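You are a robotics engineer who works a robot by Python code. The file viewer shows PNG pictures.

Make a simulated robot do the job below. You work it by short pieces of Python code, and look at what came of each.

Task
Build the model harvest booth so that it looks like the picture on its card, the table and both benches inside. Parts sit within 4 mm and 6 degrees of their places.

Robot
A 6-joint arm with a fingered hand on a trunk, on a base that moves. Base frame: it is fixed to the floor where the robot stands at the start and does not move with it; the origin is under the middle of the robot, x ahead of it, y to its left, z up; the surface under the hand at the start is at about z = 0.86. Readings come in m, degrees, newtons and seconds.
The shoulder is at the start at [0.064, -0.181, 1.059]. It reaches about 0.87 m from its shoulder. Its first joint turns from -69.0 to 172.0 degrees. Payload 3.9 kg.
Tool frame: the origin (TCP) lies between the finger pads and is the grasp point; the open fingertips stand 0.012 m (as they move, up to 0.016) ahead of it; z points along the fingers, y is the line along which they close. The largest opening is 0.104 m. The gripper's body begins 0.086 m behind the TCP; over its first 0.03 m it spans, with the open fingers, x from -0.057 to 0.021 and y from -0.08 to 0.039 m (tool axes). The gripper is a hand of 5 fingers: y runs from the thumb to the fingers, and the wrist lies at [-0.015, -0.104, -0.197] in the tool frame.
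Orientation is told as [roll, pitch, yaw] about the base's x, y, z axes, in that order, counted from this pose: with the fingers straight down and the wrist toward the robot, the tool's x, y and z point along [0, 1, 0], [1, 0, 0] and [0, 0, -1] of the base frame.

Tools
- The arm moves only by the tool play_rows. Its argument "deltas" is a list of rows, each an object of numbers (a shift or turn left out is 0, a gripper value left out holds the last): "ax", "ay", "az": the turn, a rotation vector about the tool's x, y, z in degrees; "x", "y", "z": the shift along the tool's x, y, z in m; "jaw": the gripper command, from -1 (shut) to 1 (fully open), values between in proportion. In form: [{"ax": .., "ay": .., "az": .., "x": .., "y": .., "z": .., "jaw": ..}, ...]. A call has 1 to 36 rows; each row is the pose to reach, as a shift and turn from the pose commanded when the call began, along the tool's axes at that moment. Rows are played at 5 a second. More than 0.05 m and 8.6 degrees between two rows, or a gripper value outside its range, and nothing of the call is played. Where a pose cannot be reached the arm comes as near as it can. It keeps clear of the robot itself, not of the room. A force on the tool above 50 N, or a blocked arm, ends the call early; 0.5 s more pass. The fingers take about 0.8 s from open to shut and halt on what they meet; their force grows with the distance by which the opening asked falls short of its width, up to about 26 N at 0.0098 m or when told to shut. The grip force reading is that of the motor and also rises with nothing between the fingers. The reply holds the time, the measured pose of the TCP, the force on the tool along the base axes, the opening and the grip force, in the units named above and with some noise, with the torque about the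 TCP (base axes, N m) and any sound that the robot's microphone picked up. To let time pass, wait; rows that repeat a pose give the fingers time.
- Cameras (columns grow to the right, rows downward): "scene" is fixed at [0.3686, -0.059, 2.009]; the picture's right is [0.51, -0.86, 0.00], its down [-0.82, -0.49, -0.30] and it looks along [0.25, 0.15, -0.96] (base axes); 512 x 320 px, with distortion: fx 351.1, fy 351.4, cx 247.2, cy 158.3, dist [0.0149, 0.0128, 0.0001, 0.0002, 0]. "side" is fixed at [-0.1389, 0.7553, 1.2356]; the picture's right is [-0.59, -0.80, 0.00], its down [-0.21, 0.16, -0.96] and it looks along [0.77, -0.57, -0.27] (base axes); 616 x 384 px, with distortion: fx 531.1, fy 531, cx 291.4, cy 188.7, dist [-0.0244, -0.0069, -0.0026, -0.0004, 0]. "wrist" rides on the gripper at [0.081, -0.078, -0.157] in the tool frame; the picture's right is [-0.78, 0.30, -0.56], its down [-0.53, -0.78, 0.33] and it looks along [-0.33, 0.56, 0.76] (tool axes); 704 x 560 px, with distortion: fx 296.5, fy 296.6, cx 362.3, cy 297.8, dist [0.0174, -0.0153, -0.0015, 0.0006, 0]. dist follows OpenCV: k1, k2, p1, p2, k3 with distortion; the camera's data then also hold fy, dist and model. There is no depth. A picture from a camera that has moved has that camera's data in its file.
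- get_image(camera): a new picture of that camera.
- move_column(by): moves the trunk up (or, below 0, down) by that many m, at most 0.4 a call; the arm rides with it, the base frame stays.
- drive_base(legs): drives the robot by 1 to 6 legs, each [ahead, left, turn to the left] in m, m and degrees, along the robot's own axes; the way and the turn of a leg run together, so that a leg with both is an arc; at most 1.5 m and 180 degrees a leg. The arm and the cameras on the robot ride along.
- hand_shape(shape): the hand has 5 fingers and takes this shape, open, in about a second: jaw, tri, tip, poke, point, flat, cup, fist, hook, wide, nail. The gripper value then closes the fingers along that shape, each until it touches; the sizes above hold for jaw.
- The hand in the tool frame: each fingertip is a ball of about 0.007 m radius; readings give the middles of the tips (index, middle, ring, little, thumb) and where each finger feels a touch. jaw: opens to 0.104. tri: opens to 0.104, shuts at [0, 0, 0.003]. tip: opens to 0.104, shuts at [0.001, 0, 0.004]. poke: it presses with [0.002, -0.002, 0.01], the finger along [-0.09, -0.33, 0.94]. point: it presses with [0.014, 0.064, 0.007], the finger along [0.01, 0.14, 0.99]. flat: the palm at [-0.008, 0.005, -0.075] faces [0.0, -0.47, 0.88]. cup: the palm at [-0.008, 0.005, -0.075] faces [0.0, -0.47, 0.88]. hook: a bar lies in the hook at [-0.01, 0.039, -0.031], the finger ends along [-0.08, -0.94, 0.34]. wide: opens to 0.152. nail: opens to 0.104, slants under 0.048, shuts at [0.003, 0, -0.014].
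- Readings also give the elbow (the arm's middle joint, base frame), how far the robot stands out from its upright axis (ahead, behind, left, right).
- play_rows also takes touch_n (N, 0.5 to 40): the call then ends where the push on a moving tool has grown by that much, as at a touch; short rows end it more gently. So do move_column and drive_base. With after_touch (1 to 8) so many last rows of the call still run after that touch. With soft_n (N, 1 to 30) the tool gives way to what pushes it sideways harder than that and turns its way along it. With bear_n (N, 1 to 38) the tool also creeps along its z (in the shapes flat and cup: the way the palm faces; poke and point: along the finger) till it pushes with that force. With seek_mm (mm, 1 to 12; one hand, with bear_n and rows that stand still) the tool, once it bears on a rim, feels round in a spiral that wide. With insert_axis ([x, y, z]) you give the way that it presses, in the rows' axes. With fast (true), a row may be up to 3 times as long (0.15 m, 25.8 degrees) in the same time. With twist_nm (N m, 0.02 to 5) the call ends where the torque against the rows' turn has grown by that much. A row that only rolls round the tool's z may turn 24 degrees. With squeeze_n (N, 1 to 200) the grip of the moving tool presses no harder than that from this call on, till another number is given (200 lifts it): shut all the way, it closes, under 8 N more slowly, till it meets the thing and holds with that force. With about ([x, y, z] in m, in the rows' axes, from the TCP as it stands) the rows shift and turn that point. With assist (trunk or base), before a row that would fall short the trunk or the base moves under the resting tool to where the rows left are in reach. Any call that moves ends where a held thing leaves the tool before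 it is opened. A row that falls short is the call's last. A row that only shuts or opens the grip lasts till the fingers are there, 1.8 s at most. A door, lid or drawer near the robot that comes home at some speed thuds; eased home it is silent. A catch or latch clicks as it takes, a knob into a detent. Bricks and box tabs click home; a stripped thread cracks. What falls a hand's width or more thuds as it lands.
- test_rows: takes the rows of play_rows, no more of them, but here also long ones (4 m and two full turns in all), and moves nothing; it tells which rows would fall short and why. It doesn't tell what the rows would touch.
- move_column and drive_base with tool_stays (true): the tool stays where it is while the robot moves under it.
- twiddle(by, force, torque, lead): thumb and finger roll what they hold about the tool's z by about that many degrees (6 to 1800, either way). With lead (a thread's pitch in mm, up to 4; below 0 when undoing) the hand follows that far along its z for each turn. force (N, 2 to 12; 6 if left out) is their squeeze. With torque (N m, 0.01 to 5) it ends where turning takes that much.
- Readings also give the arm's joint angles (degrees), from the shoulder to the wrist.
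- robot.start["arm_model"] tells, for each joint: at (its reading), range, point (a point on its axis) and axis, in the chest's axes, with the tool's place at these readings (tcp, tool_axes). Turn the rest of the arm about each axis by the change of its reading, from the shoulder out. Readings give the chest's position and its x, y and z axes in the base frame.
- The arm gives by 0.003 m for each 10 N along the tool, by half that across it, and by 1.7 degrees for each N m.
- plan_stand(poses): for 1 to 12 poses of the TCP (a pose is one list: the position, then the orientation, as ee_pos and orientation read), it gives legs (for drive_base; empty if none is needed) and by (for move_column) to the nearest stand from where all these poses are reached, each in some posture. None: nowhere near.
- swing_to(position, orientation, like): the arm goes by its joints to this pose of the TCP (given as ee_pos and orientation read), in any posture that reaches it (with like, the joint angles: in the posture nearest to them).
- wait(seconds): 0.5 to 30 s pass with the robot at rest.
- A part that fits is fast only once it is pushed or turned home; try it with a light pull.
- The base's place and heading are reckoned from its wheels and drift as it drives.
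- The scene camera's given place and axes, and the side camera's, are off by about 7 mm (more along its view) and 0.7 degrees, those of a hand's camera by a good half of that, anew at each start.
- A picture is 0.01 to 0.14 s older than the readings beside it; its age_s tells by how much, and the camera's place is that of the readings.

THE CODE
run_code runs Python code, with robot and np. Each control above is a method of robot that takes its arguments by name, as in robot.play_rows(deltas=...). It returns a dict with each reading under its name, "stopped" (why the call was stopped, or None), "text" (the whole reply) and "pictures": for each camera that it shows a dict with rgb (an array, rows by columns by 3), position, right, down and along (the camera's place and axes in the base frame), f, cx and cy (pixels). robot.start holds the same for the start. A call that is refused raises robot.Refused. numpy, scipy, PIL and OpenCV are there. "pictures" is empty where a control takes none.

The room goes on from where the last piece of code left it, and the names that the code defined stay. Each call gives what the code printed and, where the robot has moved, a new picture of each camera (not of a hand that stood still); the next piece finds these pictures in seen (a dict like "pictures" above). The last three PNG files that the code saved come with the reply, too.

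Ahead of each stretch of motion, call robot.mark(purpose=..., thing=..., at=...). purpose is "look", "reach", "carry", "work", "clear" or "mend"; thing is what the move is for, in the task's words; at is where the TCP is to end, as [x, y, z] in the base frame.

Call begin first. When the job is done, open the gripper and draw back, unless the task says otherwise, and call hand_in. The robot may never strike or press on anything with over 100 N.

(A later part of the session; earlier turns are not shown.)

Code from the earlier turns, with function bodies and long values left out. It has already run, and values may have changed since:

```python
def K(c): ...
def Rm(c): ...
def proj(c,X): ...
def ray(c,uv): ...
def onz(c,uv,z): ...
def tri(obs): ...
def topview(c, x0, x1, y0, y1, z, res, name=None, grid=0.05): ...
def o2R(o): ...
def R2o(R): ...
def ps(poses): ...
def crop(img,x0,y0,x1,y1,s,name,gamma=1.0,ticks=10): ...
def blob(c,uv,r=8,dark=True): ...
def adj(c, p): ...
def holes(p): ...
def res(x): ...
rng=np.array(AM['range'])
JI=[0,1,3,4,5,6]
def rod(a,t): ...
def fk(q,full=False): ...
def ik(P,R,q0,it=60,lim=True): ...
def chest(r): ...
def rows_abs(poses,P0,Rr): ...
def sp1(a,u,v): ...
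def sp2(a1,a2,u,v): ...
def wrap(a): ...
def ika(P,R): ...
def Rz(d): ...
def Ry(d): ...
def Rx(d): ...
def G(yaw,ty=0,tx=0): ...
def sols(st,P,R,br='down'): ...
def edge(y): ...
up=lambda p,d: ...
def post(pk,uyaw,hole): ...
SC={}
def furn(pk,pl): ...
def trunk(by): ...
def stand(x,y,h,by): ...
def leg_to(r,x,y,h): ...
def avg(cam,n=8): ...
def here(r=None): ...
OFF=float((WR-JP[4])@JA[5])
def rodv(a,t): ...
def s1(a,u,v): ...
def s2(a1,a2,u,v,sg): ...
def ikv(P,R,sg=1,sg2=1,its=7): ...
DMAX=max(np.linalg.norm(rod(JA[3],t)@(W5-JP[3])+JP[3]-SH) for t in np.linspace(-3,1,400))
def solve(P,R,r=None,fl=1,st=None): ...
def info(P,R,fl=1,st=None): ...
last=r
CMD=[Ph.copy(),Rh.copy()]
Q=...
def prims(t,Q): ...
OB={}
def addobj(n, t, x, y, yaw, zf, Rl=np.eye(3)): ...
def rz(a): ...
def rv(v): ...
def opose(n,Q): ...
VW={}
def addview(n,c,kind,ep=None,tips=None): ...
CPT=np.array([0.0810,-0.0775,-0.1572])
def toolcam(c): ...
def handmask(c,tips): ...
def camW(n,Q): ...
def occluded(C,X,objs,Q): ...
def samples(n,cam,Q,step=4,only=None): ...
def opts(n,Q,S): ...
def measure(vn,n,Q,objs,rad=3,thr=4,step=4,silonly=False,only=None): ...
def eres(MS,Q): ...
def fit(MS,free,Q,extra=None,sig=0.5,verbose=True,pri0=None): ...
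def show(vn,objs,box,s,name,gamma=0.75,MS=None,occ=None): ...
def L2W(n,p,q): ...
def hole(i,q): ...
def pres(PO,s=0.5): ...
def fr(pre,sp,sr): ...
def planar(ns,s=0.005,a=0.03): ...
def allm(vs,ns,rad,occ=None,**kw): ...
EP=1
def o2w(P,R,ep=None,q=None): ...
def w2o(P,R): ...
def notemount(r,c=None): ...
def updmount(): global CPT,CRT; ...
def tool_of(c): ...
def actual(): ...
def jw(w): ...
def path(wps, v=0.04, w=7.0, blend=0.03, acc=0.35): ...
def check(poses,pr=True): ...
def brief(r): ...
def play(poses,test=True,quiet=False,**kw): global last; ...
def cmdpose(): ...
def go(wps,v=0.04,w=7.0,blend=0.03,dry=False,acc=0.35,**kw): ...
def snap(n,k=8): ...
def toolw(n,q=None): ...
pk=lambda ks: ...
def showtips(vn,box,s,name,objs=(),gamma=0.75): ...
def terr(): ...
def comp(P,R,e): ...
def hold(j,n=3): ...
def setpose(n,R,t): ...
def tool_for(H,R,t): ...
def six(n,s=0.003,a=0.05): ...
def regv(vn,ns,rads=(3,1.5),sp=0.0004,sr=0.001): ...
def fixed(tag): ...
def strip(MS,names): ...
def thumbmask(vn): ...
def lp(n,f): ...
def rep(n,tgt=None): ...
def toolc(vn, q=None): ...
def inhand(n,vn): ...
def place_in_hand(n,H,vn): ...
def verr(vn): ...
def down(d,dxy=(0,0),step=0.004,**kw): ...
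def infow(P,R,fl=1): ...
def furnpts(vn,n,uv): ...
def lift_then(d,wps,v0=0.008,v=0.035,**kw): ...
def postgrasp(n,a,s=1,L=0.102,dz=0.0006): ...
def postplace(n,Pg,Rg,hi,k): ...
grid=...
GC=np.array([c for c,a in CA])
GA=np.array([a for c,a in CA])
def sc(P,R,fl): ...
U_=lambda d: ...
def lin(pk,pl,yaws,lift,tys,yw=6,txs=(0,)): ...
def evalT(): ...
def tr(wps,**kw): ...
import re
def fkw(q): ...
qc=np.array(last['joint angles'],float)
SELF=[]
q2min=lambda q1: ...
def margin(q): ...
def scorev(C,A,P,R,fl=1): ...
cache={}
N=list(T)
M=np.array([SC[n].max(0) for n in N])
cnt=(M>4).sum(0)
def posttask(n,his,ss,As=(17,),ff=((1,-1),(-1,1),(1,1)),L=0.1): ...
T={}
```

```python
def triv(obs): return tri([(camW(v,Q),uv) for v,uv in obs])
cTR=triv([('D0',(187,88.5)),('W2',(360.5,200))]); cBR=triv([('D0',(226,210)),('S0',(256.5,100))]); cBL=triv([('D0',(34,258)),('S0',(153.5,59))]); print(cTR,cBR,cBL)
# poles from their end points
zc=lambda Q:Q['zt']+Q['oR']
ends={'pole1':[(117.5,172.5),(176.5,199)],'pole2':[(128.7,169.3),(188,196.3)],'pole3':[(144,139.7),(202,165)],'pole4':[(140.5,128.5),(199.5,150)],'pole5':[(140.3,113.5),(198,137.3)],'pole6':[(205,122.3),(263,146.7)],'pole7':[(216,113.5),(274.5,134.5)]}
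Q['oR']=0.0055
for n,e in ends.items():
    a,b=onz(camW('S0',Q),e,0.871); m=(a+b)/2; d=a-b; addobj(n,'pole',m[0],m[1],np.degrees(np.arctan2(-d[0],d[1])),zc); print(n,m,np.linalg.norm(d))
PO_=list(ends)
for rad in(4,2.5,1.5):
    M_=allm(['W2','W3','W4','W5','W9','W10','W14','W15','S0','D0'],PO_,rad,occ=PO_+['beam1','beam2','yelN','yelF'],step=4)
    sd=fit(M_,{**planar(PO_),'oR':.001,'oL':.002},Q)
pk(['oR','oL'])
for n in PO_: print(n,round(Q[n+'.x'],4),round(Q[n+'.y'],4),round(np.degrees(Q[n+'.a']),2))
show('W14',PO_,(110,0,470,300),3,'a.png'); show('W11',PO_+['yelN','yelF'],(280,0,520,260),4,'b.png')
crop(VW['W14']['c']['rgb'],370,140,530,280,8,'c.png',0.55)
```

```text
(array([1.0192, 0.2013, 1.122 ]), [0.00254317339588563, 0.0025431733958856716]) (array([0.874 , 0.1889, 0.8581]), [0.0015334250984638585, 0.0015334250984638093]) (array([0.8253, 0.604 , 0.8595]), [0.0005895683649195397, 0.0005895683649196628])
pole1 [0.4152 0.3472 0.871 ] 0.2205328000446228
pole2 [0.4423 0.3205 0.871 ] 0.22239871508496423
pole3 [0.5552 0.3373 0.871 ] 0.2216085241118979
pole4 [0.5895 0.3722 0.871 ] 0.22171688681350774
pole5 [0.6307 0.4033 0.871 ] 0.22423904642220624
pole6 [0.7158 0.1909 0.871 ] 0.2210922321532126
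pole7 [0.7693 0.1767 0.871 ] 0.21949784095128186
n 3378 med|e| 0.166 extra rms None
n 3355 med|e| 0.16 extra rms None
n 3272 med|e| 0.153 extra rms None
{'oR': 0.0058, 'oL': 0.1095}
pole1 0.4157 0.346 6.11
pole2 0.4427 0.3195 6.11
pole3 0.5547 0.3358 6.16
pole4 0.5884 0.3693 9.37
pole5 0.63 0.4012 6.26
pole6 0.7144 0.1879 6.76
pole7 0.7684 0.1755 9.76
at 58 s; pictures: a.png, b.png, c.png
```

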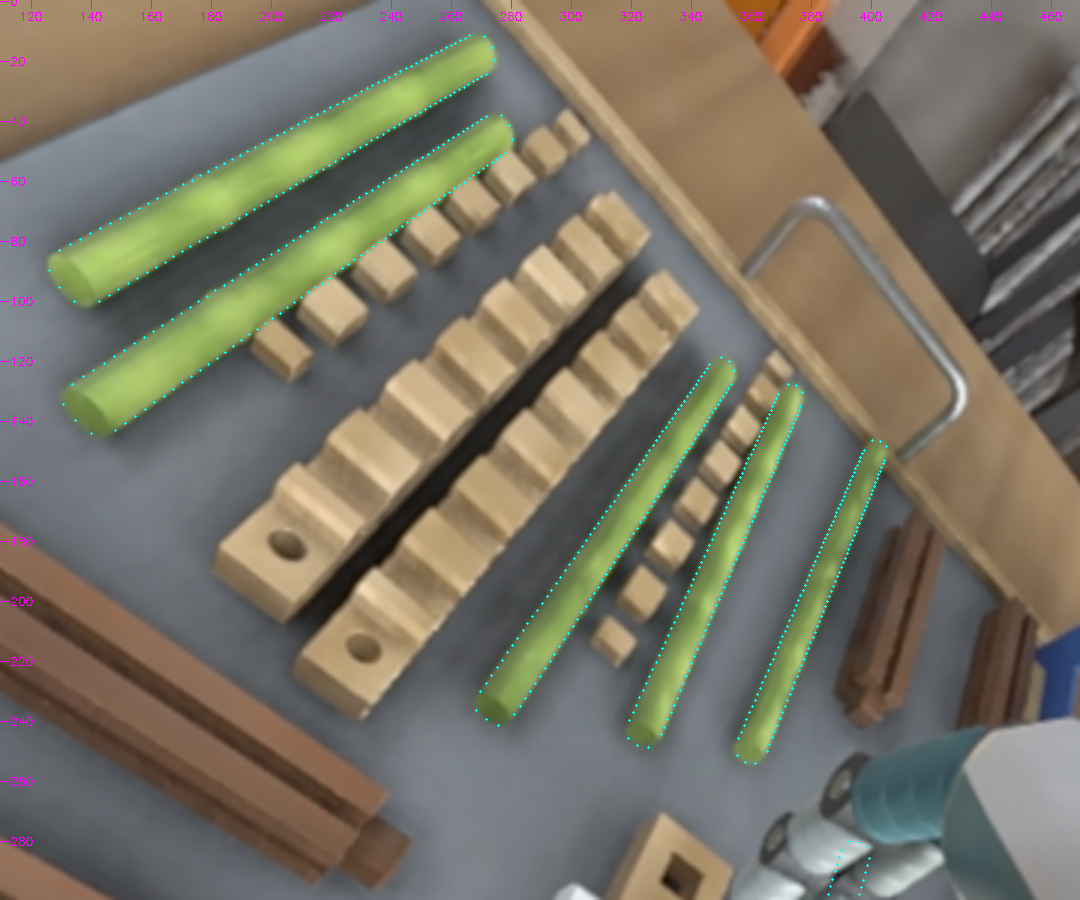

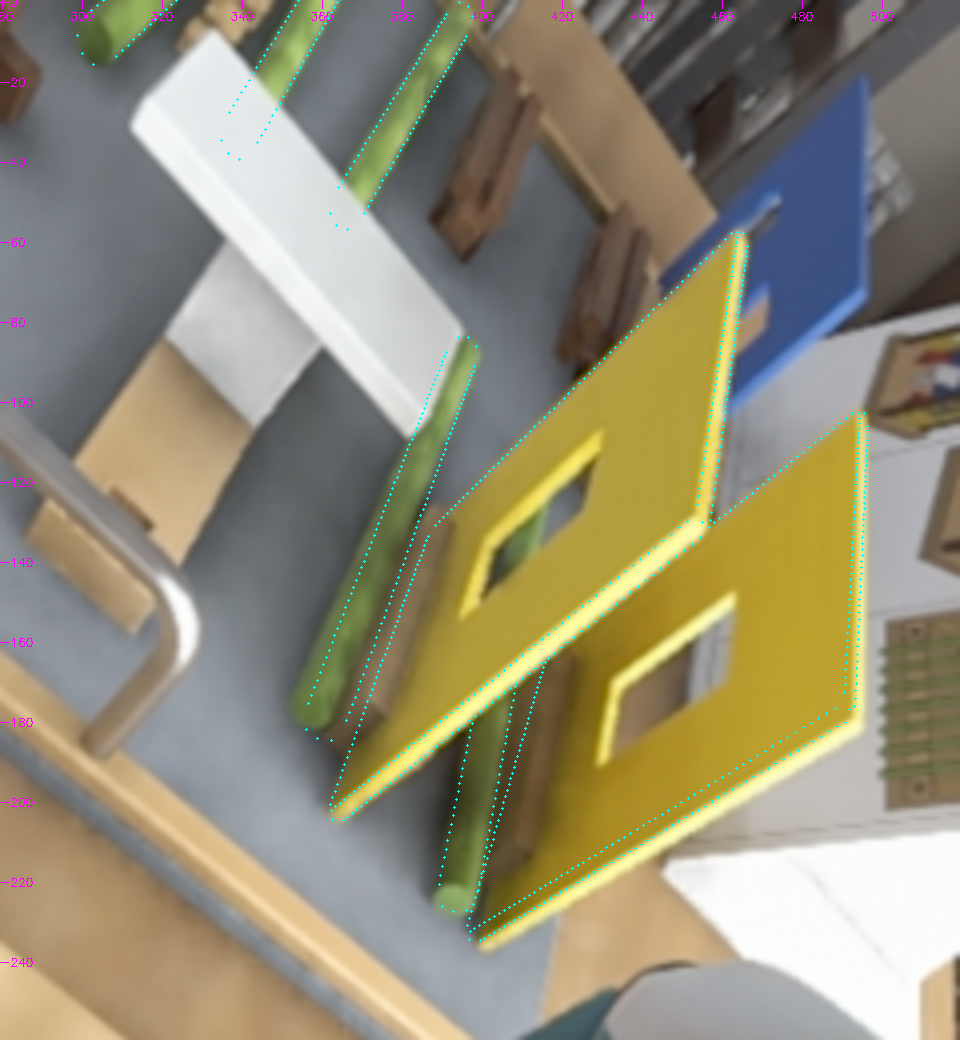

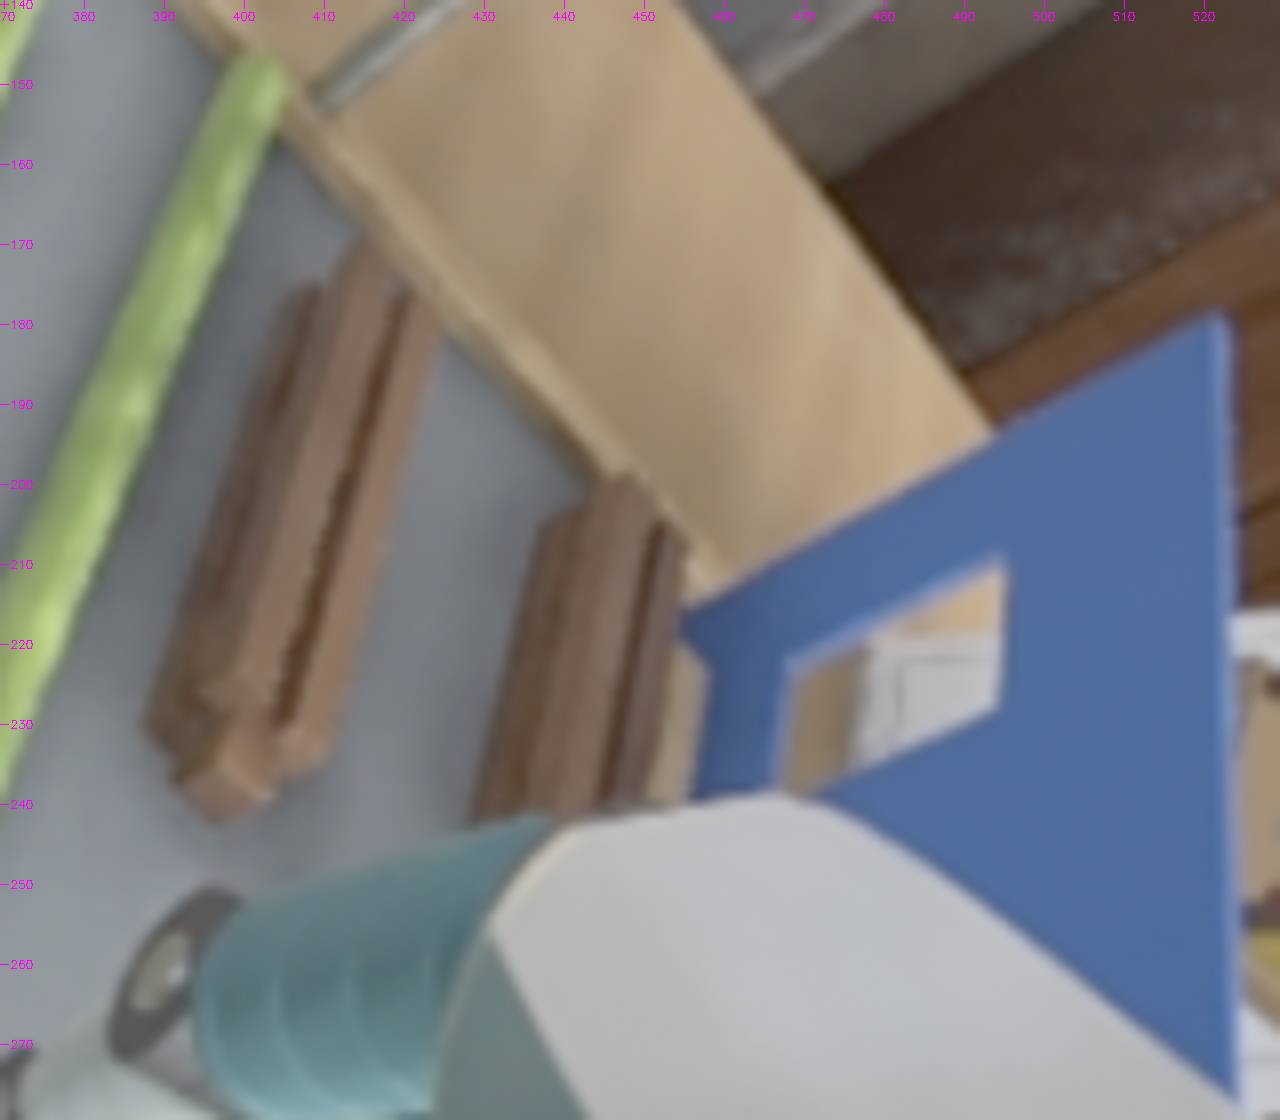

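```python
for rad in(5,3,1.5):
    M_=allm(['W1','W2','W6','W7','W8','W11','W12','W13','W16','W17','S0','D0'],['yelF','yelN'],rad,occ=['yelF','yelN'],step=5,silonly=rad>2)
    fit(M_,{**planar(['yelF','yelN']),'yelF.ry':.02,'yelN.ry':.02},Q)
rep('yelF'); rep('yelN')
TA=np.radians(6.2); TR=rz(TA)
ST={'tabletop':(rz(np.radians(5.2)),np.array([0.735,0.16,0.83]),np.array([0.41,0.58,0.028])),
 'tray':(TR,np.array([0.60,0.25,0.861]),np.array([0.21,0.265,0.004])),
 'handleR':(TR,np.array([0.625,-0.003,0.892]),np.array([0.06,0.006,0.027])),'handleL':(TR,np.array([0.572,0.52,0.892]),np.array([0.06,0.006,0.027])),
 'frack':(TR,np.array([0.65,0.147,0.8715]),np.array([0.016,0.094,0.007])),
 'rackB':(TR,np.array([0.766,0.403,0.875]),np.array([0.011,0.08,0.01])),'rackN':(TR,np.array([0.736,0.134,0.875]),np.array([0.011,0.055,0.01])),'rackF':(TR,np.array([0.794,0.14,0.875]),np.array([0.011,0.055,0.01]))}
ey=cBL[0]-cBR[0]; ez=cTR[0]-cBR[0]; ey_=ey/np.linalg.norm(ey); ez-=ey_*(ez@ey_); ez_=ez/np.linalg.norm(ez)
ST['card']=(np.array([np.cross(ey_,ez_),ey_,ez_]).T,cBR[0]+ey/2+ez/2,np.array([0.002,np.linalg.norm(ey)/2,np.linalg.norm(ez)/2]))
def boxes(skip=()):
    B=[(n,*b) for n,b in ST.items() if n not in skip]
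    for n in OB:
        if n in skip: continue
        R,t=opose(n,Q)
        for k,c,h in prims(OB[n]['t'],Q):
            if k not in('rect','disc','occ'): B.append((n,R,t+R@np.array(c),np.array(h)))
    return [b[0] for b in B],np.array([b[1] for b in B]),np.array([b[2] for b in B]),np.array([b[3] for b in B])
def handsph(w):
    a=w/2; S=[('thumb',(0,-a-0.008,0.003),0.008),('thumb',(0,-a-0.017,-0.016),0.01),('thumb',(0,-0.03-a/2,-0.05),0.015),('thumb',(0,-0.045,-0.085),0.024)]
    for x in(0.009,-0.009): S+=[('fing',(x,a+0.007,0.004),0.007),('fing',(x,a+0.019,-0.011),0.008),('fing',(x,0.035+a*0.65,-0.03),0.01),('fing',(x*1.2,0.026,-0.075),0.014)]
    S+=[('ring',(-0.028,0.02,-0.024),0.011),('ring',(-0.046,0.018,-0.036),0.011),('ring',(-0.03,-0.004,-0.05),0.012),('ring',(-0.043,0.02,-0.075),0.014),('palm',(-0.016,-0.005,-0.10),0.04),('palm',(-0.016,-0.04,-0.12),0.04),('cam',CPT,0.026),('cam',(0.04,-0.08,-0.16),0.015)]
    return S
def clear(QS,st,w=0.04,skip=(),held=None,pr=True):
    names,BR,BT,BH=boxes(skip); c,A=st; best={}
    for i,q in enumerate(QS):
        p,r,pp,aa=fk(q,True); P,R=o2w(c+A@p,A@r); W_=lambda x:o2w(c+A@x,A)[0]
        el,wr,w5=W_(pp[2]),W_(pp[4]),W_(pp[4]-OFF*aa[4]); a7=R@np.array([0,0.6,0.8])
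        S=[(n,P+R@np.array(x),rr) for n,x,rr in handsph(w)]+[('elbow',el,0.068)]+[('forearm',el+(w5-el)*t,0.047) for t in np.linspace(0.15,1,7)]
        S+=[('wrist',wr+a7*t,0.043) for t in(-0.02,0.02,0.06)]+[('wrist',w5+(wr-w5)*t,0.045) for t in(-0.3,0.5,1.2)]
        if held is not None: S+=[('held',P+R@x,rr) for x,rr in held]
        X=np.array([s[1] for s in S]); rr=np.array([s[2] for s in S])
        D=np.abs(np.einsum('bji,sbj->sbi',BR,X[:,None]-BT))-BH; d=np.linalg.norm(np.maximum(D,0),axis=2)+np.minimum(D.max(2),0)-rr[:,None]
        for k in range(len(S)):
            j=d[k].argmin()
            if S[k][0] not in best or d[k,j]<best[S[k][0]][0]: best[S[k][0]]=(round(float(d[k,j]),3),names[j],i)
    if pr: print('  clear',{k:v for k,v in best.items() if v[0]<0.04})
    return best
def heldsph(n,H):
    t=OB[n]['t']
    if t=='post': L=[((0,0,z),0.014) for z in np.linspace(-0.003,0.122,7)]
    elif t in('blue','yel'): hw=Q['wB'] if t=='blue' else Q['wY']; L=[((0,y,z),0.003) for y in np.linspace(-hw,hw,9) for z in(0,0.06,0.118)]
    elif t=='beam': L=[((0,y,0.01),0.012) for y in np.linspace(-0.12,0.12,11)]
    else: L=[((0,y,0),0.006) for y in np.linspace(-0.105,0.105,11)]
    return [(H[0]@np.array(x)+H[1],r) for x,r in L]
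def jpath(q0,q1,n=15): return [q0+(q1-q0)*t for t in np.linspace(0,1,n)]
def solw(P,R,fl,st=None): return solve(*w2o(P,R),fl=fl,st=st)
def tcpw(q,st): p,r=fk(q); return o2w(st[0]+st[1]@p,st[1]@r)
def dev(QS,st):
    Pp=np.array([tcpw(q,st)[0] for q in QS]); d=Pp[-1]-Pp[0]; t=np.clip((Pp-Pp[0])@d/(d@d),0,1)
    return 'dev %.2f sink %.3f top %.2f'%(np.linalg.norm(Pp-Pp[0]-np.outer(t,d),axis=1).max(),min(Pp[0,2],Pp[-1,2])-Pp[:,2].min(),Pp[:,2].max())
for sg in((0.03,0.10,30,0.16),(0.03,0.08,30,0.18),(0.033,0.05,30,0.22),(0.03,0.10,36,0.16)):
    st=stand(*sg); print('STAND',sg)
    for n,hi in(('post2',2),('post1',1)):
        Pg,Rg=postgrasp(n,19,1,0.1); Pp,Rp=postplace(n,Pg,Rg,hi,2); Ro,to=opose(n,Q); H=(Rg.T@Ro,Rg.T@(to-Pg))
        for fl in(1,-1): print(' ',n,fl,'pick',info(*w2o(Pg,Rg),fl,st),'| place',info(*w2o(Pp,Rp),fl,st))
        qa_,qb_=solw(Pg+U_(.1),Rg,-1,st),solw(Pp+U_(.06),Rp,1,st)
        if qa_ is not None and qb_ is not None:
            QS=jpath(qa_,qb_); print('  ',qa_.round(0),qb_.round(0),dev(QS,st)); clear(QS,st,0.022,(n,),heldsph(n,H))
```

```text
n 1201 med|e| 0.216 extra rms None
n 1181 med|e| 0.194 extra rms None
n 1610 med|e| 0.18 extra rms None
yelF [0.794 0.139 0.865] [0.01 0.07 4.35]
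yelN [0.7368 0.1327 0.865 ] [-0.01 -0.13  6.3 ]
STAND (0.03, 0.1, 30, 0.16)
  post2 1 pick q [  3.   3.   0. 135.  29. -99. -57.] m 4 slack 0.338 elbow [ 0.18 -0.05  0.9 ] | place q [ 20.  47.   0.  57. -30. -44. 162.] m 10 slack 0.051 elbow [ 0.35 -0.21  1.02]
  post2 -1 pick q [   4.   34.    0.  119. -126.   76.  127.] m 25 slack 0.262 elbow [ 0.26 -0.19  0.96] | place q [ 19.  61.   0.  66. 170.  50. -30.] m -6 slack 0.073 elbow [ 0.35 -0.26  1.08]
   [  17.   39.    0.  125. -119.   88.  139.] [ 20.  52.   0.  66. -20. -51. 154.] dev 0.24 sink 0.000 top 1.17
  clear {}
  post1 1 pick q [ -6.  29.   0. 139.  46. -82. -44.] m 5 slack 0.355 elbow [ 0.21 -0.2   0.94] | place q [ 33.  21.   0.  63. -52. -61. 155.] m 17 slack 0.065 elbow [ 0.36 -0.06  0.98]
  post1 -1 pick q [  -5.   52.    0.  119. -113.   61.  128.] m 25 slack 0.261 elbow [ 0.27 -0.27  1.03] | place q [ 32.  33.   0.  81. 146.  71. -40.] m 18 slack 0.115 elbow [ 0.37 -0.12  1.  ]
   [   6.   65.    0.  125. -103.   65.  140.] [ 36.  22.   0.  70. -47. -66. 145.] dev 0.24 sink 0.000 top 1.23
  clear {}
STAND (0.03, 0.08, 30, 0.18)
  post2 1 pick q [  3.  -4.   0. 130.  23. -97. -63.] m -2 slack 0.312 elbow [ 0.16 -0.04  0.92] | place q [ 22.  43.   0.  54. -36. -43. 164.] m 8 slack 0.044 elbow [ 0.35 -0.21  1.03]
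  post2 -1 pick q [   4.   26.    0.  115. -131.   77.  122.] m 27 slack 0.246 elbow [ 0.24 -0.18  0.96] | place q [ 21.  56.   0.  65. 165.  50. -29.] m -1 slack 0.070 elbow [ 0.35 -0.26  1.09]
   [  16.   31.    0.  123. -126.   91.  135.] [ 21.  47.   0.  64. -26. -50. 155.] dev 0.24 sink 0.000 top 1.16
  clear {}
  post1 1 pick q [ -4.  17.   0. 134.  39. -88. -52.] m 10 slack 0.333 elbow [ 0.18 -0.16  0.93] | place q [ 34.  18.   0.  57. -57. -59. 159.] m 12 slack 0.051 elbow [ 0.36 -0.06  1.  ]
  post1 -1 pick q [  -3.   41.    0.  116. -120.   66.  124.] m 28 slack 0.248 elbow [ 0.26 -0.26  1.  ] | place q [ 32.  28.   0.  77. 141.  68. -38.] m 23 slack 0.102 elbow [ 0.37 -0.12  1.01]
   [   8.   51.    0.  123. -112.   75.  137.] [ 36.  19.   0.  65. -52. -64. 149.] dev 0.24 sink 0.000 top 1.21
  clear {}
STAND (0.033, 0.05, 30, 0.22)
  post2 1 pick q [  2. -11.   0. 120.  17. -90. -70.] m -9 slack 0.266 elbow [ 0.14 -0.04  0.97] | place q [ 24.  37.   0.  45. -48. -40. 172.] m 0 slack 0.028 elbow [ 0.35 -0.21  1.06]
  post2 -1 pick q [   2.   16.    0.  108. -139.   75.  114.] m 16 slack 0.214 elbow [ 0.21 -0.16  0.98] | place q [ 22.  48.   0.  61. 155.  49. -27.] m 8 slack 0.060 elbow [ 0.35 -0.26  1.1 ]
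   [  12.   19.    0.  118. -136.   90.  126.] [ 23.  40.   0.  58. -36. -48. 159.] dev 0.22 sink 0.000 top 1.14
  clear {}
  post1 1 pick q [ -3.   4.   0. 125.  29. -87. -63.] m 2 slack 0.289 elbow [ 0.15 -0.12  0.96] | place q [ 36.  14.   0.  44. -67. -56. 170.] m 1 slack 0.026 elbow [ 0.36 -0.07  1.05]
  post1 -1 pick q [  -2.   28.    0.  109. -128.   69.  116.] m 27 slack 0.219 elbow [ 0.23 -0.23  1.  ] | place q [ 34.  21.   0.  67. 131.  64. -32.] m 32 slack 0.074 elbow [ 0.36 -0.11  1.05]
   [   7.   35.    0.  119. -123.   81.  130.] [ 36.  14.   0.  55. -60. -61. 158.] dev 0.22 sink 0.000 top 1.18
  clear {}
STAND (0.03, 0.1, 36, 0.16)
  post2 1 pick q [ -5.  19.   0. 139.  36. -88. -44.] m 4 slack 0.359 elbow [ 0.21 -0.13  0.92] | place q [  4.  58.   0.  63. -21. -48. 174.] m -1 slack 0.064 elbow [ 0.35 -0.24  1.06]
  post2 -1 pick q [  -4.   49.    0.  122. -121.   63.  137.] m 22 slack 0.274 elbow [ 0.31 -0.24  1.01] | place q [  3.  73.   0.  68. 178.  52. -15.] m -14 slack 0.077 elbow [ 0.37 -0.27  1.13]
   [   9.   59.    0.  128. -111.   71.  149.] [ -4.  68.   0.  72.  -9. -54. 174.] dev 0.21 sink 0.000 top 1.12
  clear {}
  post1 1 pick q [-23.  56.   0. 141.  45. -55. -24.] m 2 slack 0.369 elbow [ 0.28 -0.29  1.05] | place q [ 26.  29.   0.  69. -44. -66. 157.] m 15 slack 0.081 elbow [ 0.37 -0.09  0.97]
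  post1 -1 pick q [ -20.   76.    0.  121. -108.   36.  142.] m 22 slack 0.272 elbow [ 0.34 -0.3   1.15] | place q [ 25.  43.   0.  84. 153.  75. -34.] m 10 slack 0.127 elbow [ 0.38 -0.15  1.02]
at 58 s; pictures: none, as the robot has not moved
```

```python
def mkgrid(xs,ys,hs,bs):
    global grid,GC,GA,cache
    grid=np.array([(edge(y)-0.30-dx,y,h,by) for dx in xs for y in ys for h in hs for by in bs])
    CA=[stand(*g) for g in grid]; GC=np.array([c for c,a in CA]); GA=np.array([a for c,a in CA]); cache={}
mkgrid((0,0.02),np.arange(0.05,0.2,0.015),np.arange(18,44,2),(0.12,0.14,0.16,0.18,0.2,0.22))
sco=lambda P,R,fl:sc(*w2o(P,R),fl)
for a in(17,21):
  for asg in((('post2',2),('post1',1)),(('post2',1),('post1',2))):
    ms=[]
    for n,hi in asg:
        Pg,Rg=postgrasp(n,a,1,0.1); Pp,Rp=postplace(n,Pg,Rg,hi,2)
        ms+=[sco(Pg,Rg,1),sco(Pg+[0.01,0,.04],Rg,1),sco(Pp,Rp,1),sco(Pp+U_(.04),Rp,1)]
    ms=np.array(ms); m=ms.min(0)
    for i in np.argsort(-m)[:3]: print(a,asg,grid[i].round(3),ms[:,i].round(0))
```

```text
17 (('post2', 2), ('post1', 1)) [ 0.006  0.14  24.     0.14 ] [12.  8.  9. 14. 10.  8. 14. 18.]
17 (('post2', 2), ('post1', 1)) [ 0.007  0.125 26.     0.14 ] [11.  8. 12. 19.  9.  7. 12. 16.]
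17 (('post2', 2), ('post1', 1)) [ 0.005  0.155 26.     0.14 ] [ 9.  8.  8. 14.  8.  7. 13. 17.]
17 (('post2', 1), ('post1', 2)) [ 0.006  0.14  24.     0.14 ] [12.  8. 14. 18. 10.  8.  9. 14.]
17 (('post2', 1), ('post1', 2)) [ 0.007  0.125 26.     0.14 ] [11.  8. 12. 16.  9.  7. 12. 19.]
17 (('post2', 1), ('post1', 2)) [ 0.005  0.155 26.     0.14 ] [ 9.  8. 13. 17.  8.  7.  8. 14.]
21 (('post2', 2), ('post1', 1)) [ 0.009  0.11  30.     0.18 ] [ 9. 11. 10. 18. 11.  8. 14. 21.]
21 (('post2', 2), ('post1', 1)) [ 0.007  0.125 30.     0.18 ] [13. 10.  8. 15. 11.  8. 14. 21.]
21 (('post2', 2), ('post1', 1)) [ 0.007  0.125 26.     0.16 ] [ 8. 10. 10. 16. 10.  8. 19. 26.]
21 (('post2', 1), ('post1', 2)) [ 0.009  0.11  30.     0.18 ] [ 9. 11. 14. 21. 11.  8. 10. 18.]
21 (('post2', 1), ('post1', 2)) [ 0.007  0.125 30.     0.18 ] [13. 10. 14. 21. 11.  8.  8. 15.]
21 (('post2', 1), ('post1', 2)) [ 0.007  0.125 26.     0.16 ] [ 8. 10. 19. 26. 10.  8. 10. 16.]
at 58 s; pictures: none, as the robot has not moved
```

```python
BY=0.22
def newep():
    global EP
    for k in 'xya': Q['E%d%s'%(EP+1,k)]=Q['E%d%s'%(EP,k)]
    EP+=1
def sync():
    CMD[0],CMD[1]=cmdpose()
sg=(0.008,0.115,30,0.175); stn=stand(*sg)
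Pg,Rg=postgrasp('post2',20,1,0.1)
Ph_=Pg+[0.02,0,0.06]
# the pose that, riding with the base, ends above post 2 (the trunk's 4.5 cm come last)
x0,y0,h0=last['robot x, y, heading']; Po,Ro=w2o(Ph_+U_(0.045),Rg); Z=Rz(h0-sg[2]); Pr=np.array([x0,y0,0])+Z@(Po-[sg[0],sg[1],0]); Prw,Rrw=o2w(Pr,Z@Ro); print(Prw,R2o(Rrw))
p0,R_=o2w(*CMD)
wps=[(p0+U_(0.06),R_,jw(0.066)),(np.array([0.62,-0.12,1.0]),G(96,-14),jw(0.04)),(Prw,Rrw,jw(0.034))]
ps_=tr(wps)
```

```text
[0.5122 0.0037 0.9848] [-20.       0.     102.7455]
rows 12 margin 13 slack 0.028 elbow z 0.982 max dq 17 err 0.0000 end q [  9.  16.   0. 131.  41. -99. -48.]
every row is in reach
at 58 s; pictures: scene, wrist, side
```

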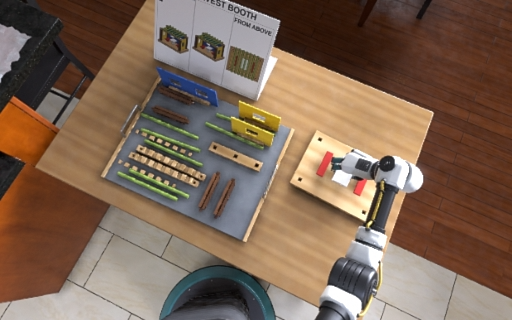

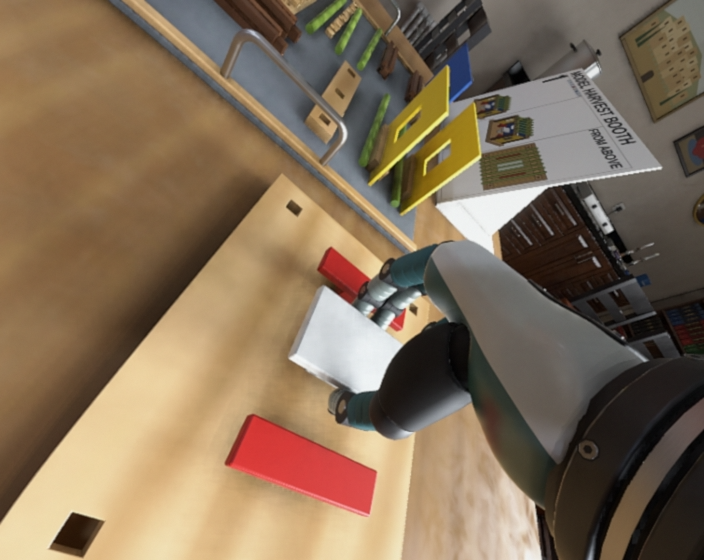

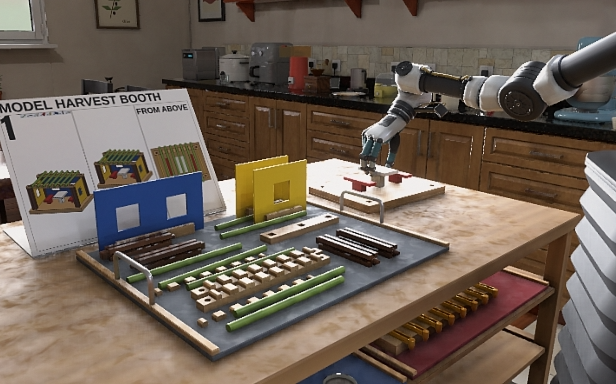

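```python
robot.mark(purpose="clear",thing="table",at=(CMD[0]+[0,0,0.06]).tolist())
r=play([(CMD[0]+[0,0,0.001],CMD[1],jw(0.064))],quiet=True)
robot.mark(purpose="reach",thing="post",at=w2o(Pg,Rg)[0].tolist())
r=go(wps,quiet=True)
def drive(x,y,h,**kw):
    global last
    r=robot.drive_base(legs=[leg_to(last,x,y,h)],**kw); last=r; newep(); print('drive',r['stopped'],r['robot x, y, heading'],r['ee_pos'],r['orientation']); return r
def column(by,**kw):
    global last,BY
    r=robot.move_column(by=by,**kw); last=r; BY+=by; print('column',r['stopped'],r['ee_pos'],r['orientation'],r['chest position'],r['trunk travel left (down, up)'],r['text'].split('\n')[-1]); return r
drive(*sg[:3]); column(-0.045); sync(); print(CMD[0],last['joint angles'],stand(*last['robot x, y, heading'],BY),here())
snap('W19'); fixed('19')
show('W19',list(OB),(0,0,704,560),2,'a.png')
```

```text
rows 12 margin 13 slack 0.029 elbow z 0.982 max dq 17 err 0.0000 end q [  9.  16.   0. 131.  41. -99. -48.]
drive None [0.0063, 0.1092, 30.1] [0.4825, 0.146, 0.9845] [-19.9, 0.0, 95.6]
column None [0.4833, 0.1449, 0.9414] [-19.9, 0.1, 95.6] [-0.0086, 0.0973, 1.2458] [-0.35, 0.107] chest axes: [[0.8664, 0.4983, -0.0322], [-0.4985, 0.8669, 0.0023], [0.029, 0.014, 0.9995]]
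[0.4831 0.1459 0.9404] [10.2, 16.1, 0.0, 132.7, 40.7, -99.8, -47.5] (array([-0.0047,  0.0945,  1.2463]), array([[ 0.8641, -0.5015,  0.0434],
       [ 0.5007,  0.8651,  0.0288],
       [-0.0519, -0.0031,  0.9986]])) (array([-0.0086,  0.0973,  1.2458]), array([[ 0.8664, -0.4985,  0.029 ],
       [ 0.4983,  0.8669,  0.014 ],
       [-0.0322,  0.0023,  0.9995]]))
at 66 s; pictures: scene, wrist, side, a.png
```

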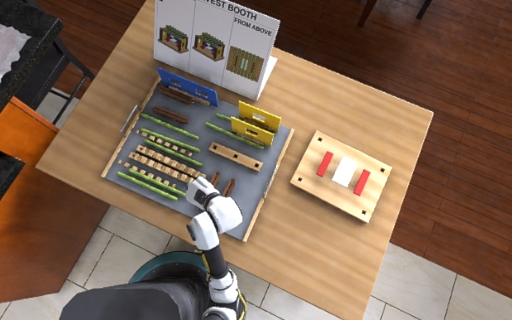

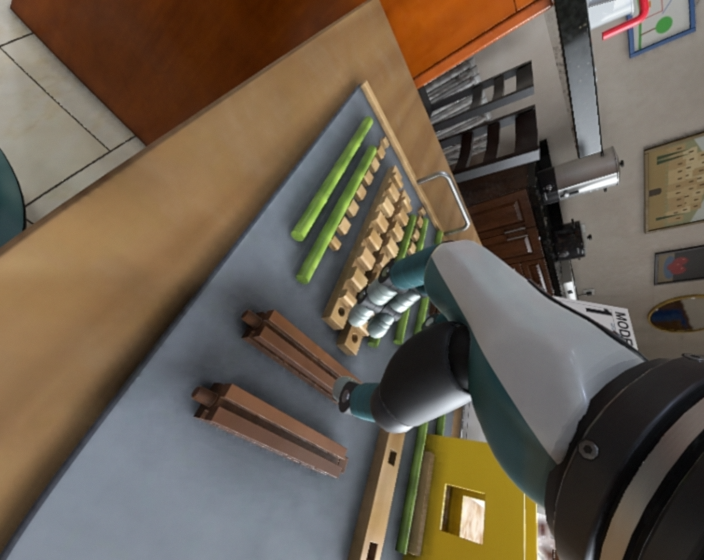

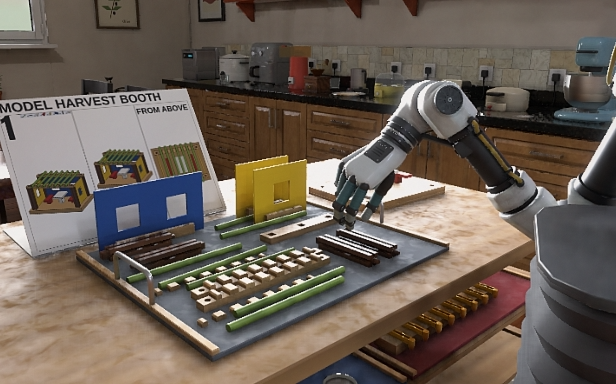

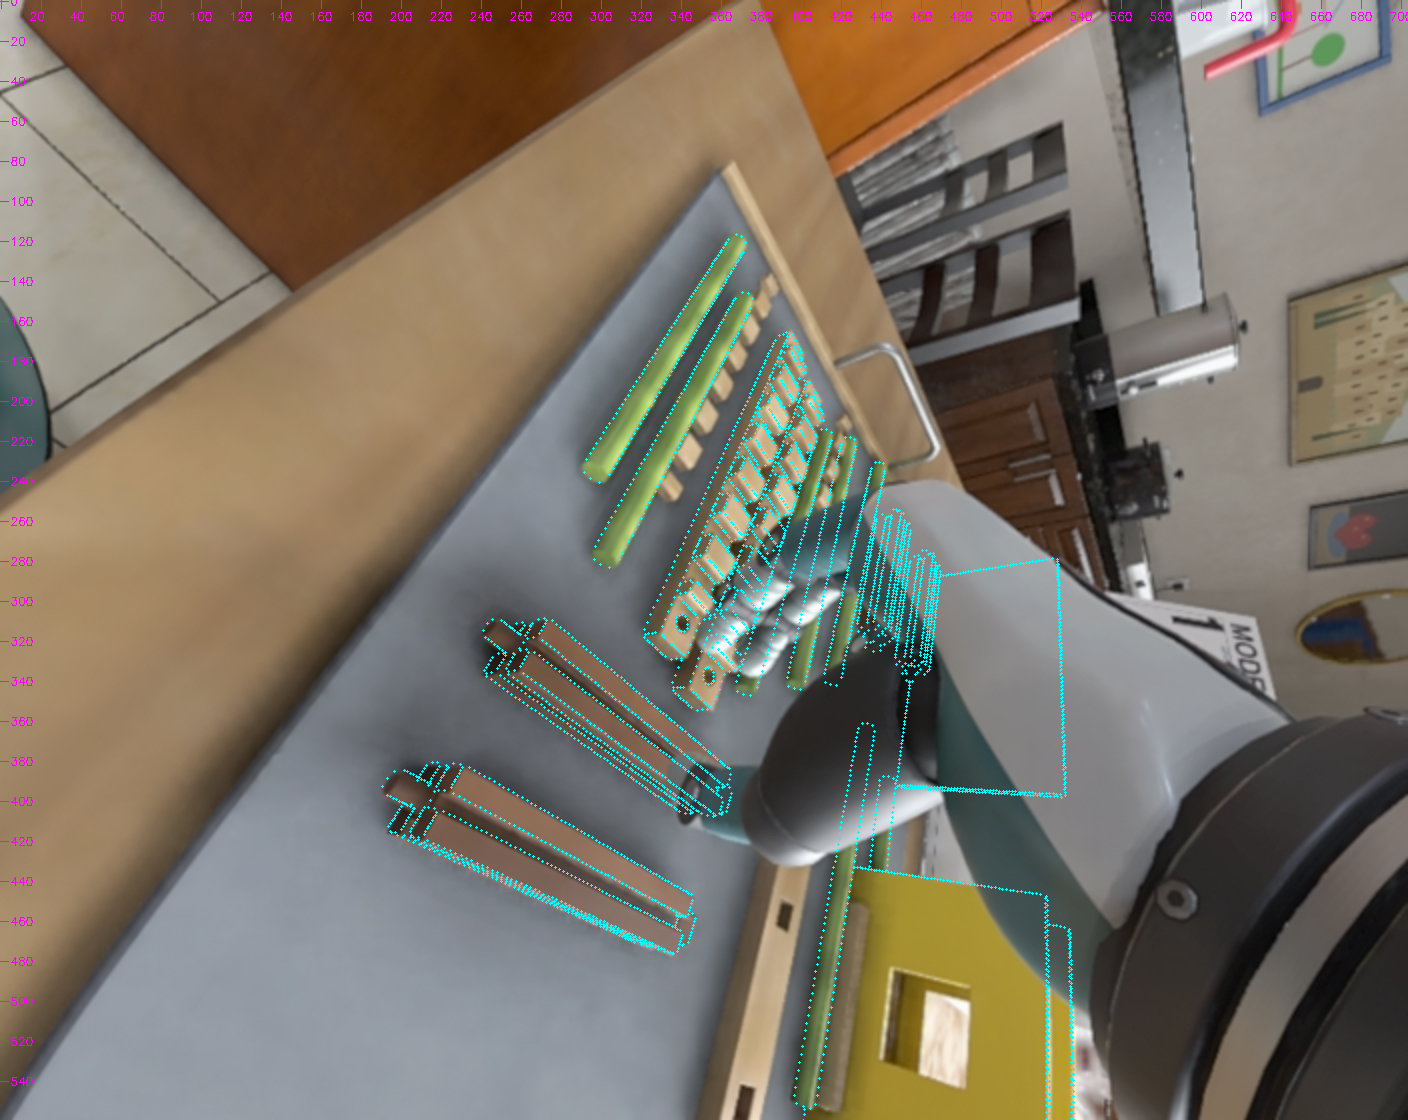

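```python
def regep(vn,ns,rads=(5,3,1.5),sp=0.006,sa=0.012,occ=None):
    ep=VW[vn]['ep']
    for rad in rads:
        M_=allm([vn],ns,rad,silonly=rad>2,occ=occ); fit(M_,{'E%dx'%ep:sp,'E%dy'%ep:sp,'E%da'%ep:sa,**fr(vn+':',0.0005,0.001)},Q,verbose=False)
    print(vn,'epoch',ep,np.array([Q['E%d%s'%(ep,k)] for k in 'xya']),'reg',np.array([Q['%s:%d'%(vn,i)] for i in range(6)]),sum(len(m['U']) for m in M_),np.median(np.abs(np.concatenate(eres(M_,Q)))).round(2)); return M_
MS19=regep('W19',['post1','post2','pole1','pole2','beam2','yelN','pole6'],(3,2,1.5))
Pg,Rg=postgrasp('post2',20,1,0.1,0.001); e=verr('W19'); print(e[0])
Pc_,Rc_=comp(Pg,Rg,e)
wps=[(Pc_+U_(0.022),Rc_),(Pc_,Rc_)]; ps_=tr(wps,v=0.02)
r=go(wps,v=0.02)
```

```text
W19 epoch 2 [-0.      0.008   0.0099] reg [-0.     -0.     -0.0007 -0.0017 -0.004  -0.    ] 879 0.27
[0.0024 0.0006 0.0014]
rows 6 margin 12 slack 0.313 elbow z 0.921 max dq 3 err 0.0000 end q [  1.  12.   0. 130.  35. -92. -55.]
every row is in reach
rows 6 margin 12 slack 0.313 elbow z 0.921 max dq 3 err 0.0000 end q [  1.  12.   0. 130.  35. -92. -55.]
{'stopped': None, 'clock': 68.0, 'ee_pos': [0.4603, 0.1479, 0.8816], 'orientation': [-19.8, -0.5, 95.5], 'ft_force': [1.5, 1.2, 7.8], 'torque': [0.14, 0.07, -0.04], 'gripper_width': 0.0358, 'grasp_force': 0.1}
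fingertips: [[0.0083, 0.0236, 0.003], [-0.0086, 0.025, 0.0039], [-0.0249, -0.0068, -0.0566], [-0.0361, -0.0076, -0.0625], [-0.0009, -0.0248, 0.0025]]
touch: [[0.0109, 0.024, 0.0117], -, -, -, -]
joints allow a turn about the tool's z of: [20.0, -30.0]
at 68 s; pictures: scene, wrist, side
```

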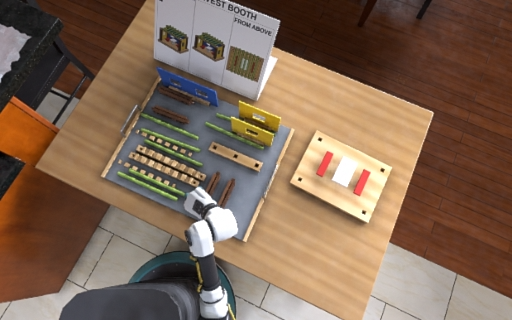

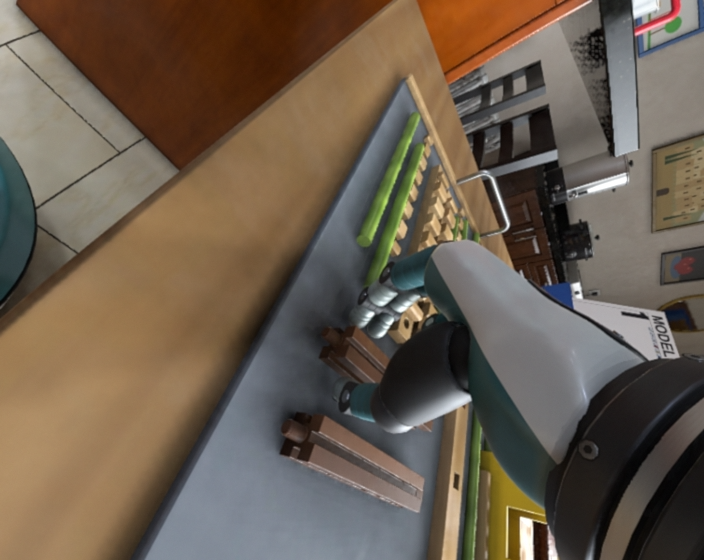

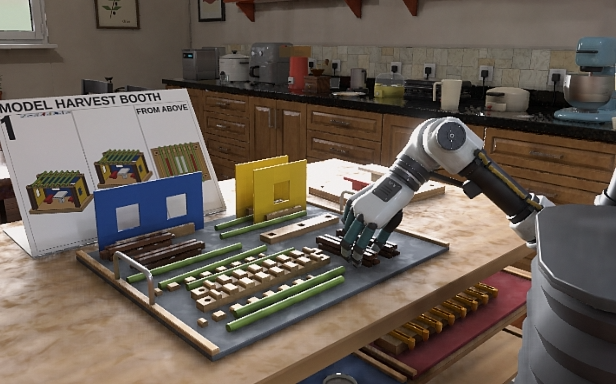

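```python
r=play([(CMD[0]+[0,0,0.0026],CMD[1],None),(CMD[0]+[0,0,0.0026],CMD[1],-1)],squeeze_n=18)
snap('W20'); MS20=regv('W20',['post1','pole1','pole2','beam2','yelN','pole6'],(3,1.5),0.0008,0.002)
showtips('W20',(270,280,470,520),5,'a.png',['post1','post2'],0.6); print(inhand('post2','W20'))
```

```text
{'stopped': None, 'clock': 69.6, 'ee_pos': [0.4614, 0.1486, 0.8827], 'orientation': [-19.7, -0.4, 95.6], 'ft_force': [0.7, 1.7, 3.8], 'torque': [0.1, 0.04, -0.01], 'gripper_width': 0.0183, 'grasp_force': 17.5}
fingertips: [[0.0085, 0.0159, 0.0042], [-0.0079, 0.0157, 0.0043], [-0.0253, -0.0061, -0.0576], [-0.0374, -0.0075, -0.0632], [0.0, -0.0149, 0.0033]]
touch: [[0.0111, 0.0128, 0.0076], [-0.0091, 0.011, 0.0033], -, -, [-0.0005, -0.0115, 0.0017]]
joints allow a turn about the tool's z of: [20.0, -30.0]
W20 reg [ 0.0002  0.0005 -0.0009  0.0005 -0.0037  0.0003] 533 0.32
(array([[-0.3399,  0.0031,  0.9405],
       [ 0.0082,  1.    , -0.0003],
       [-0.9404,  0.0076, -0.3399]]), array([-0.093 , -0.0004,  0.042 ]))
at 70 s; pictures: scene, wrist, side, a.png
```

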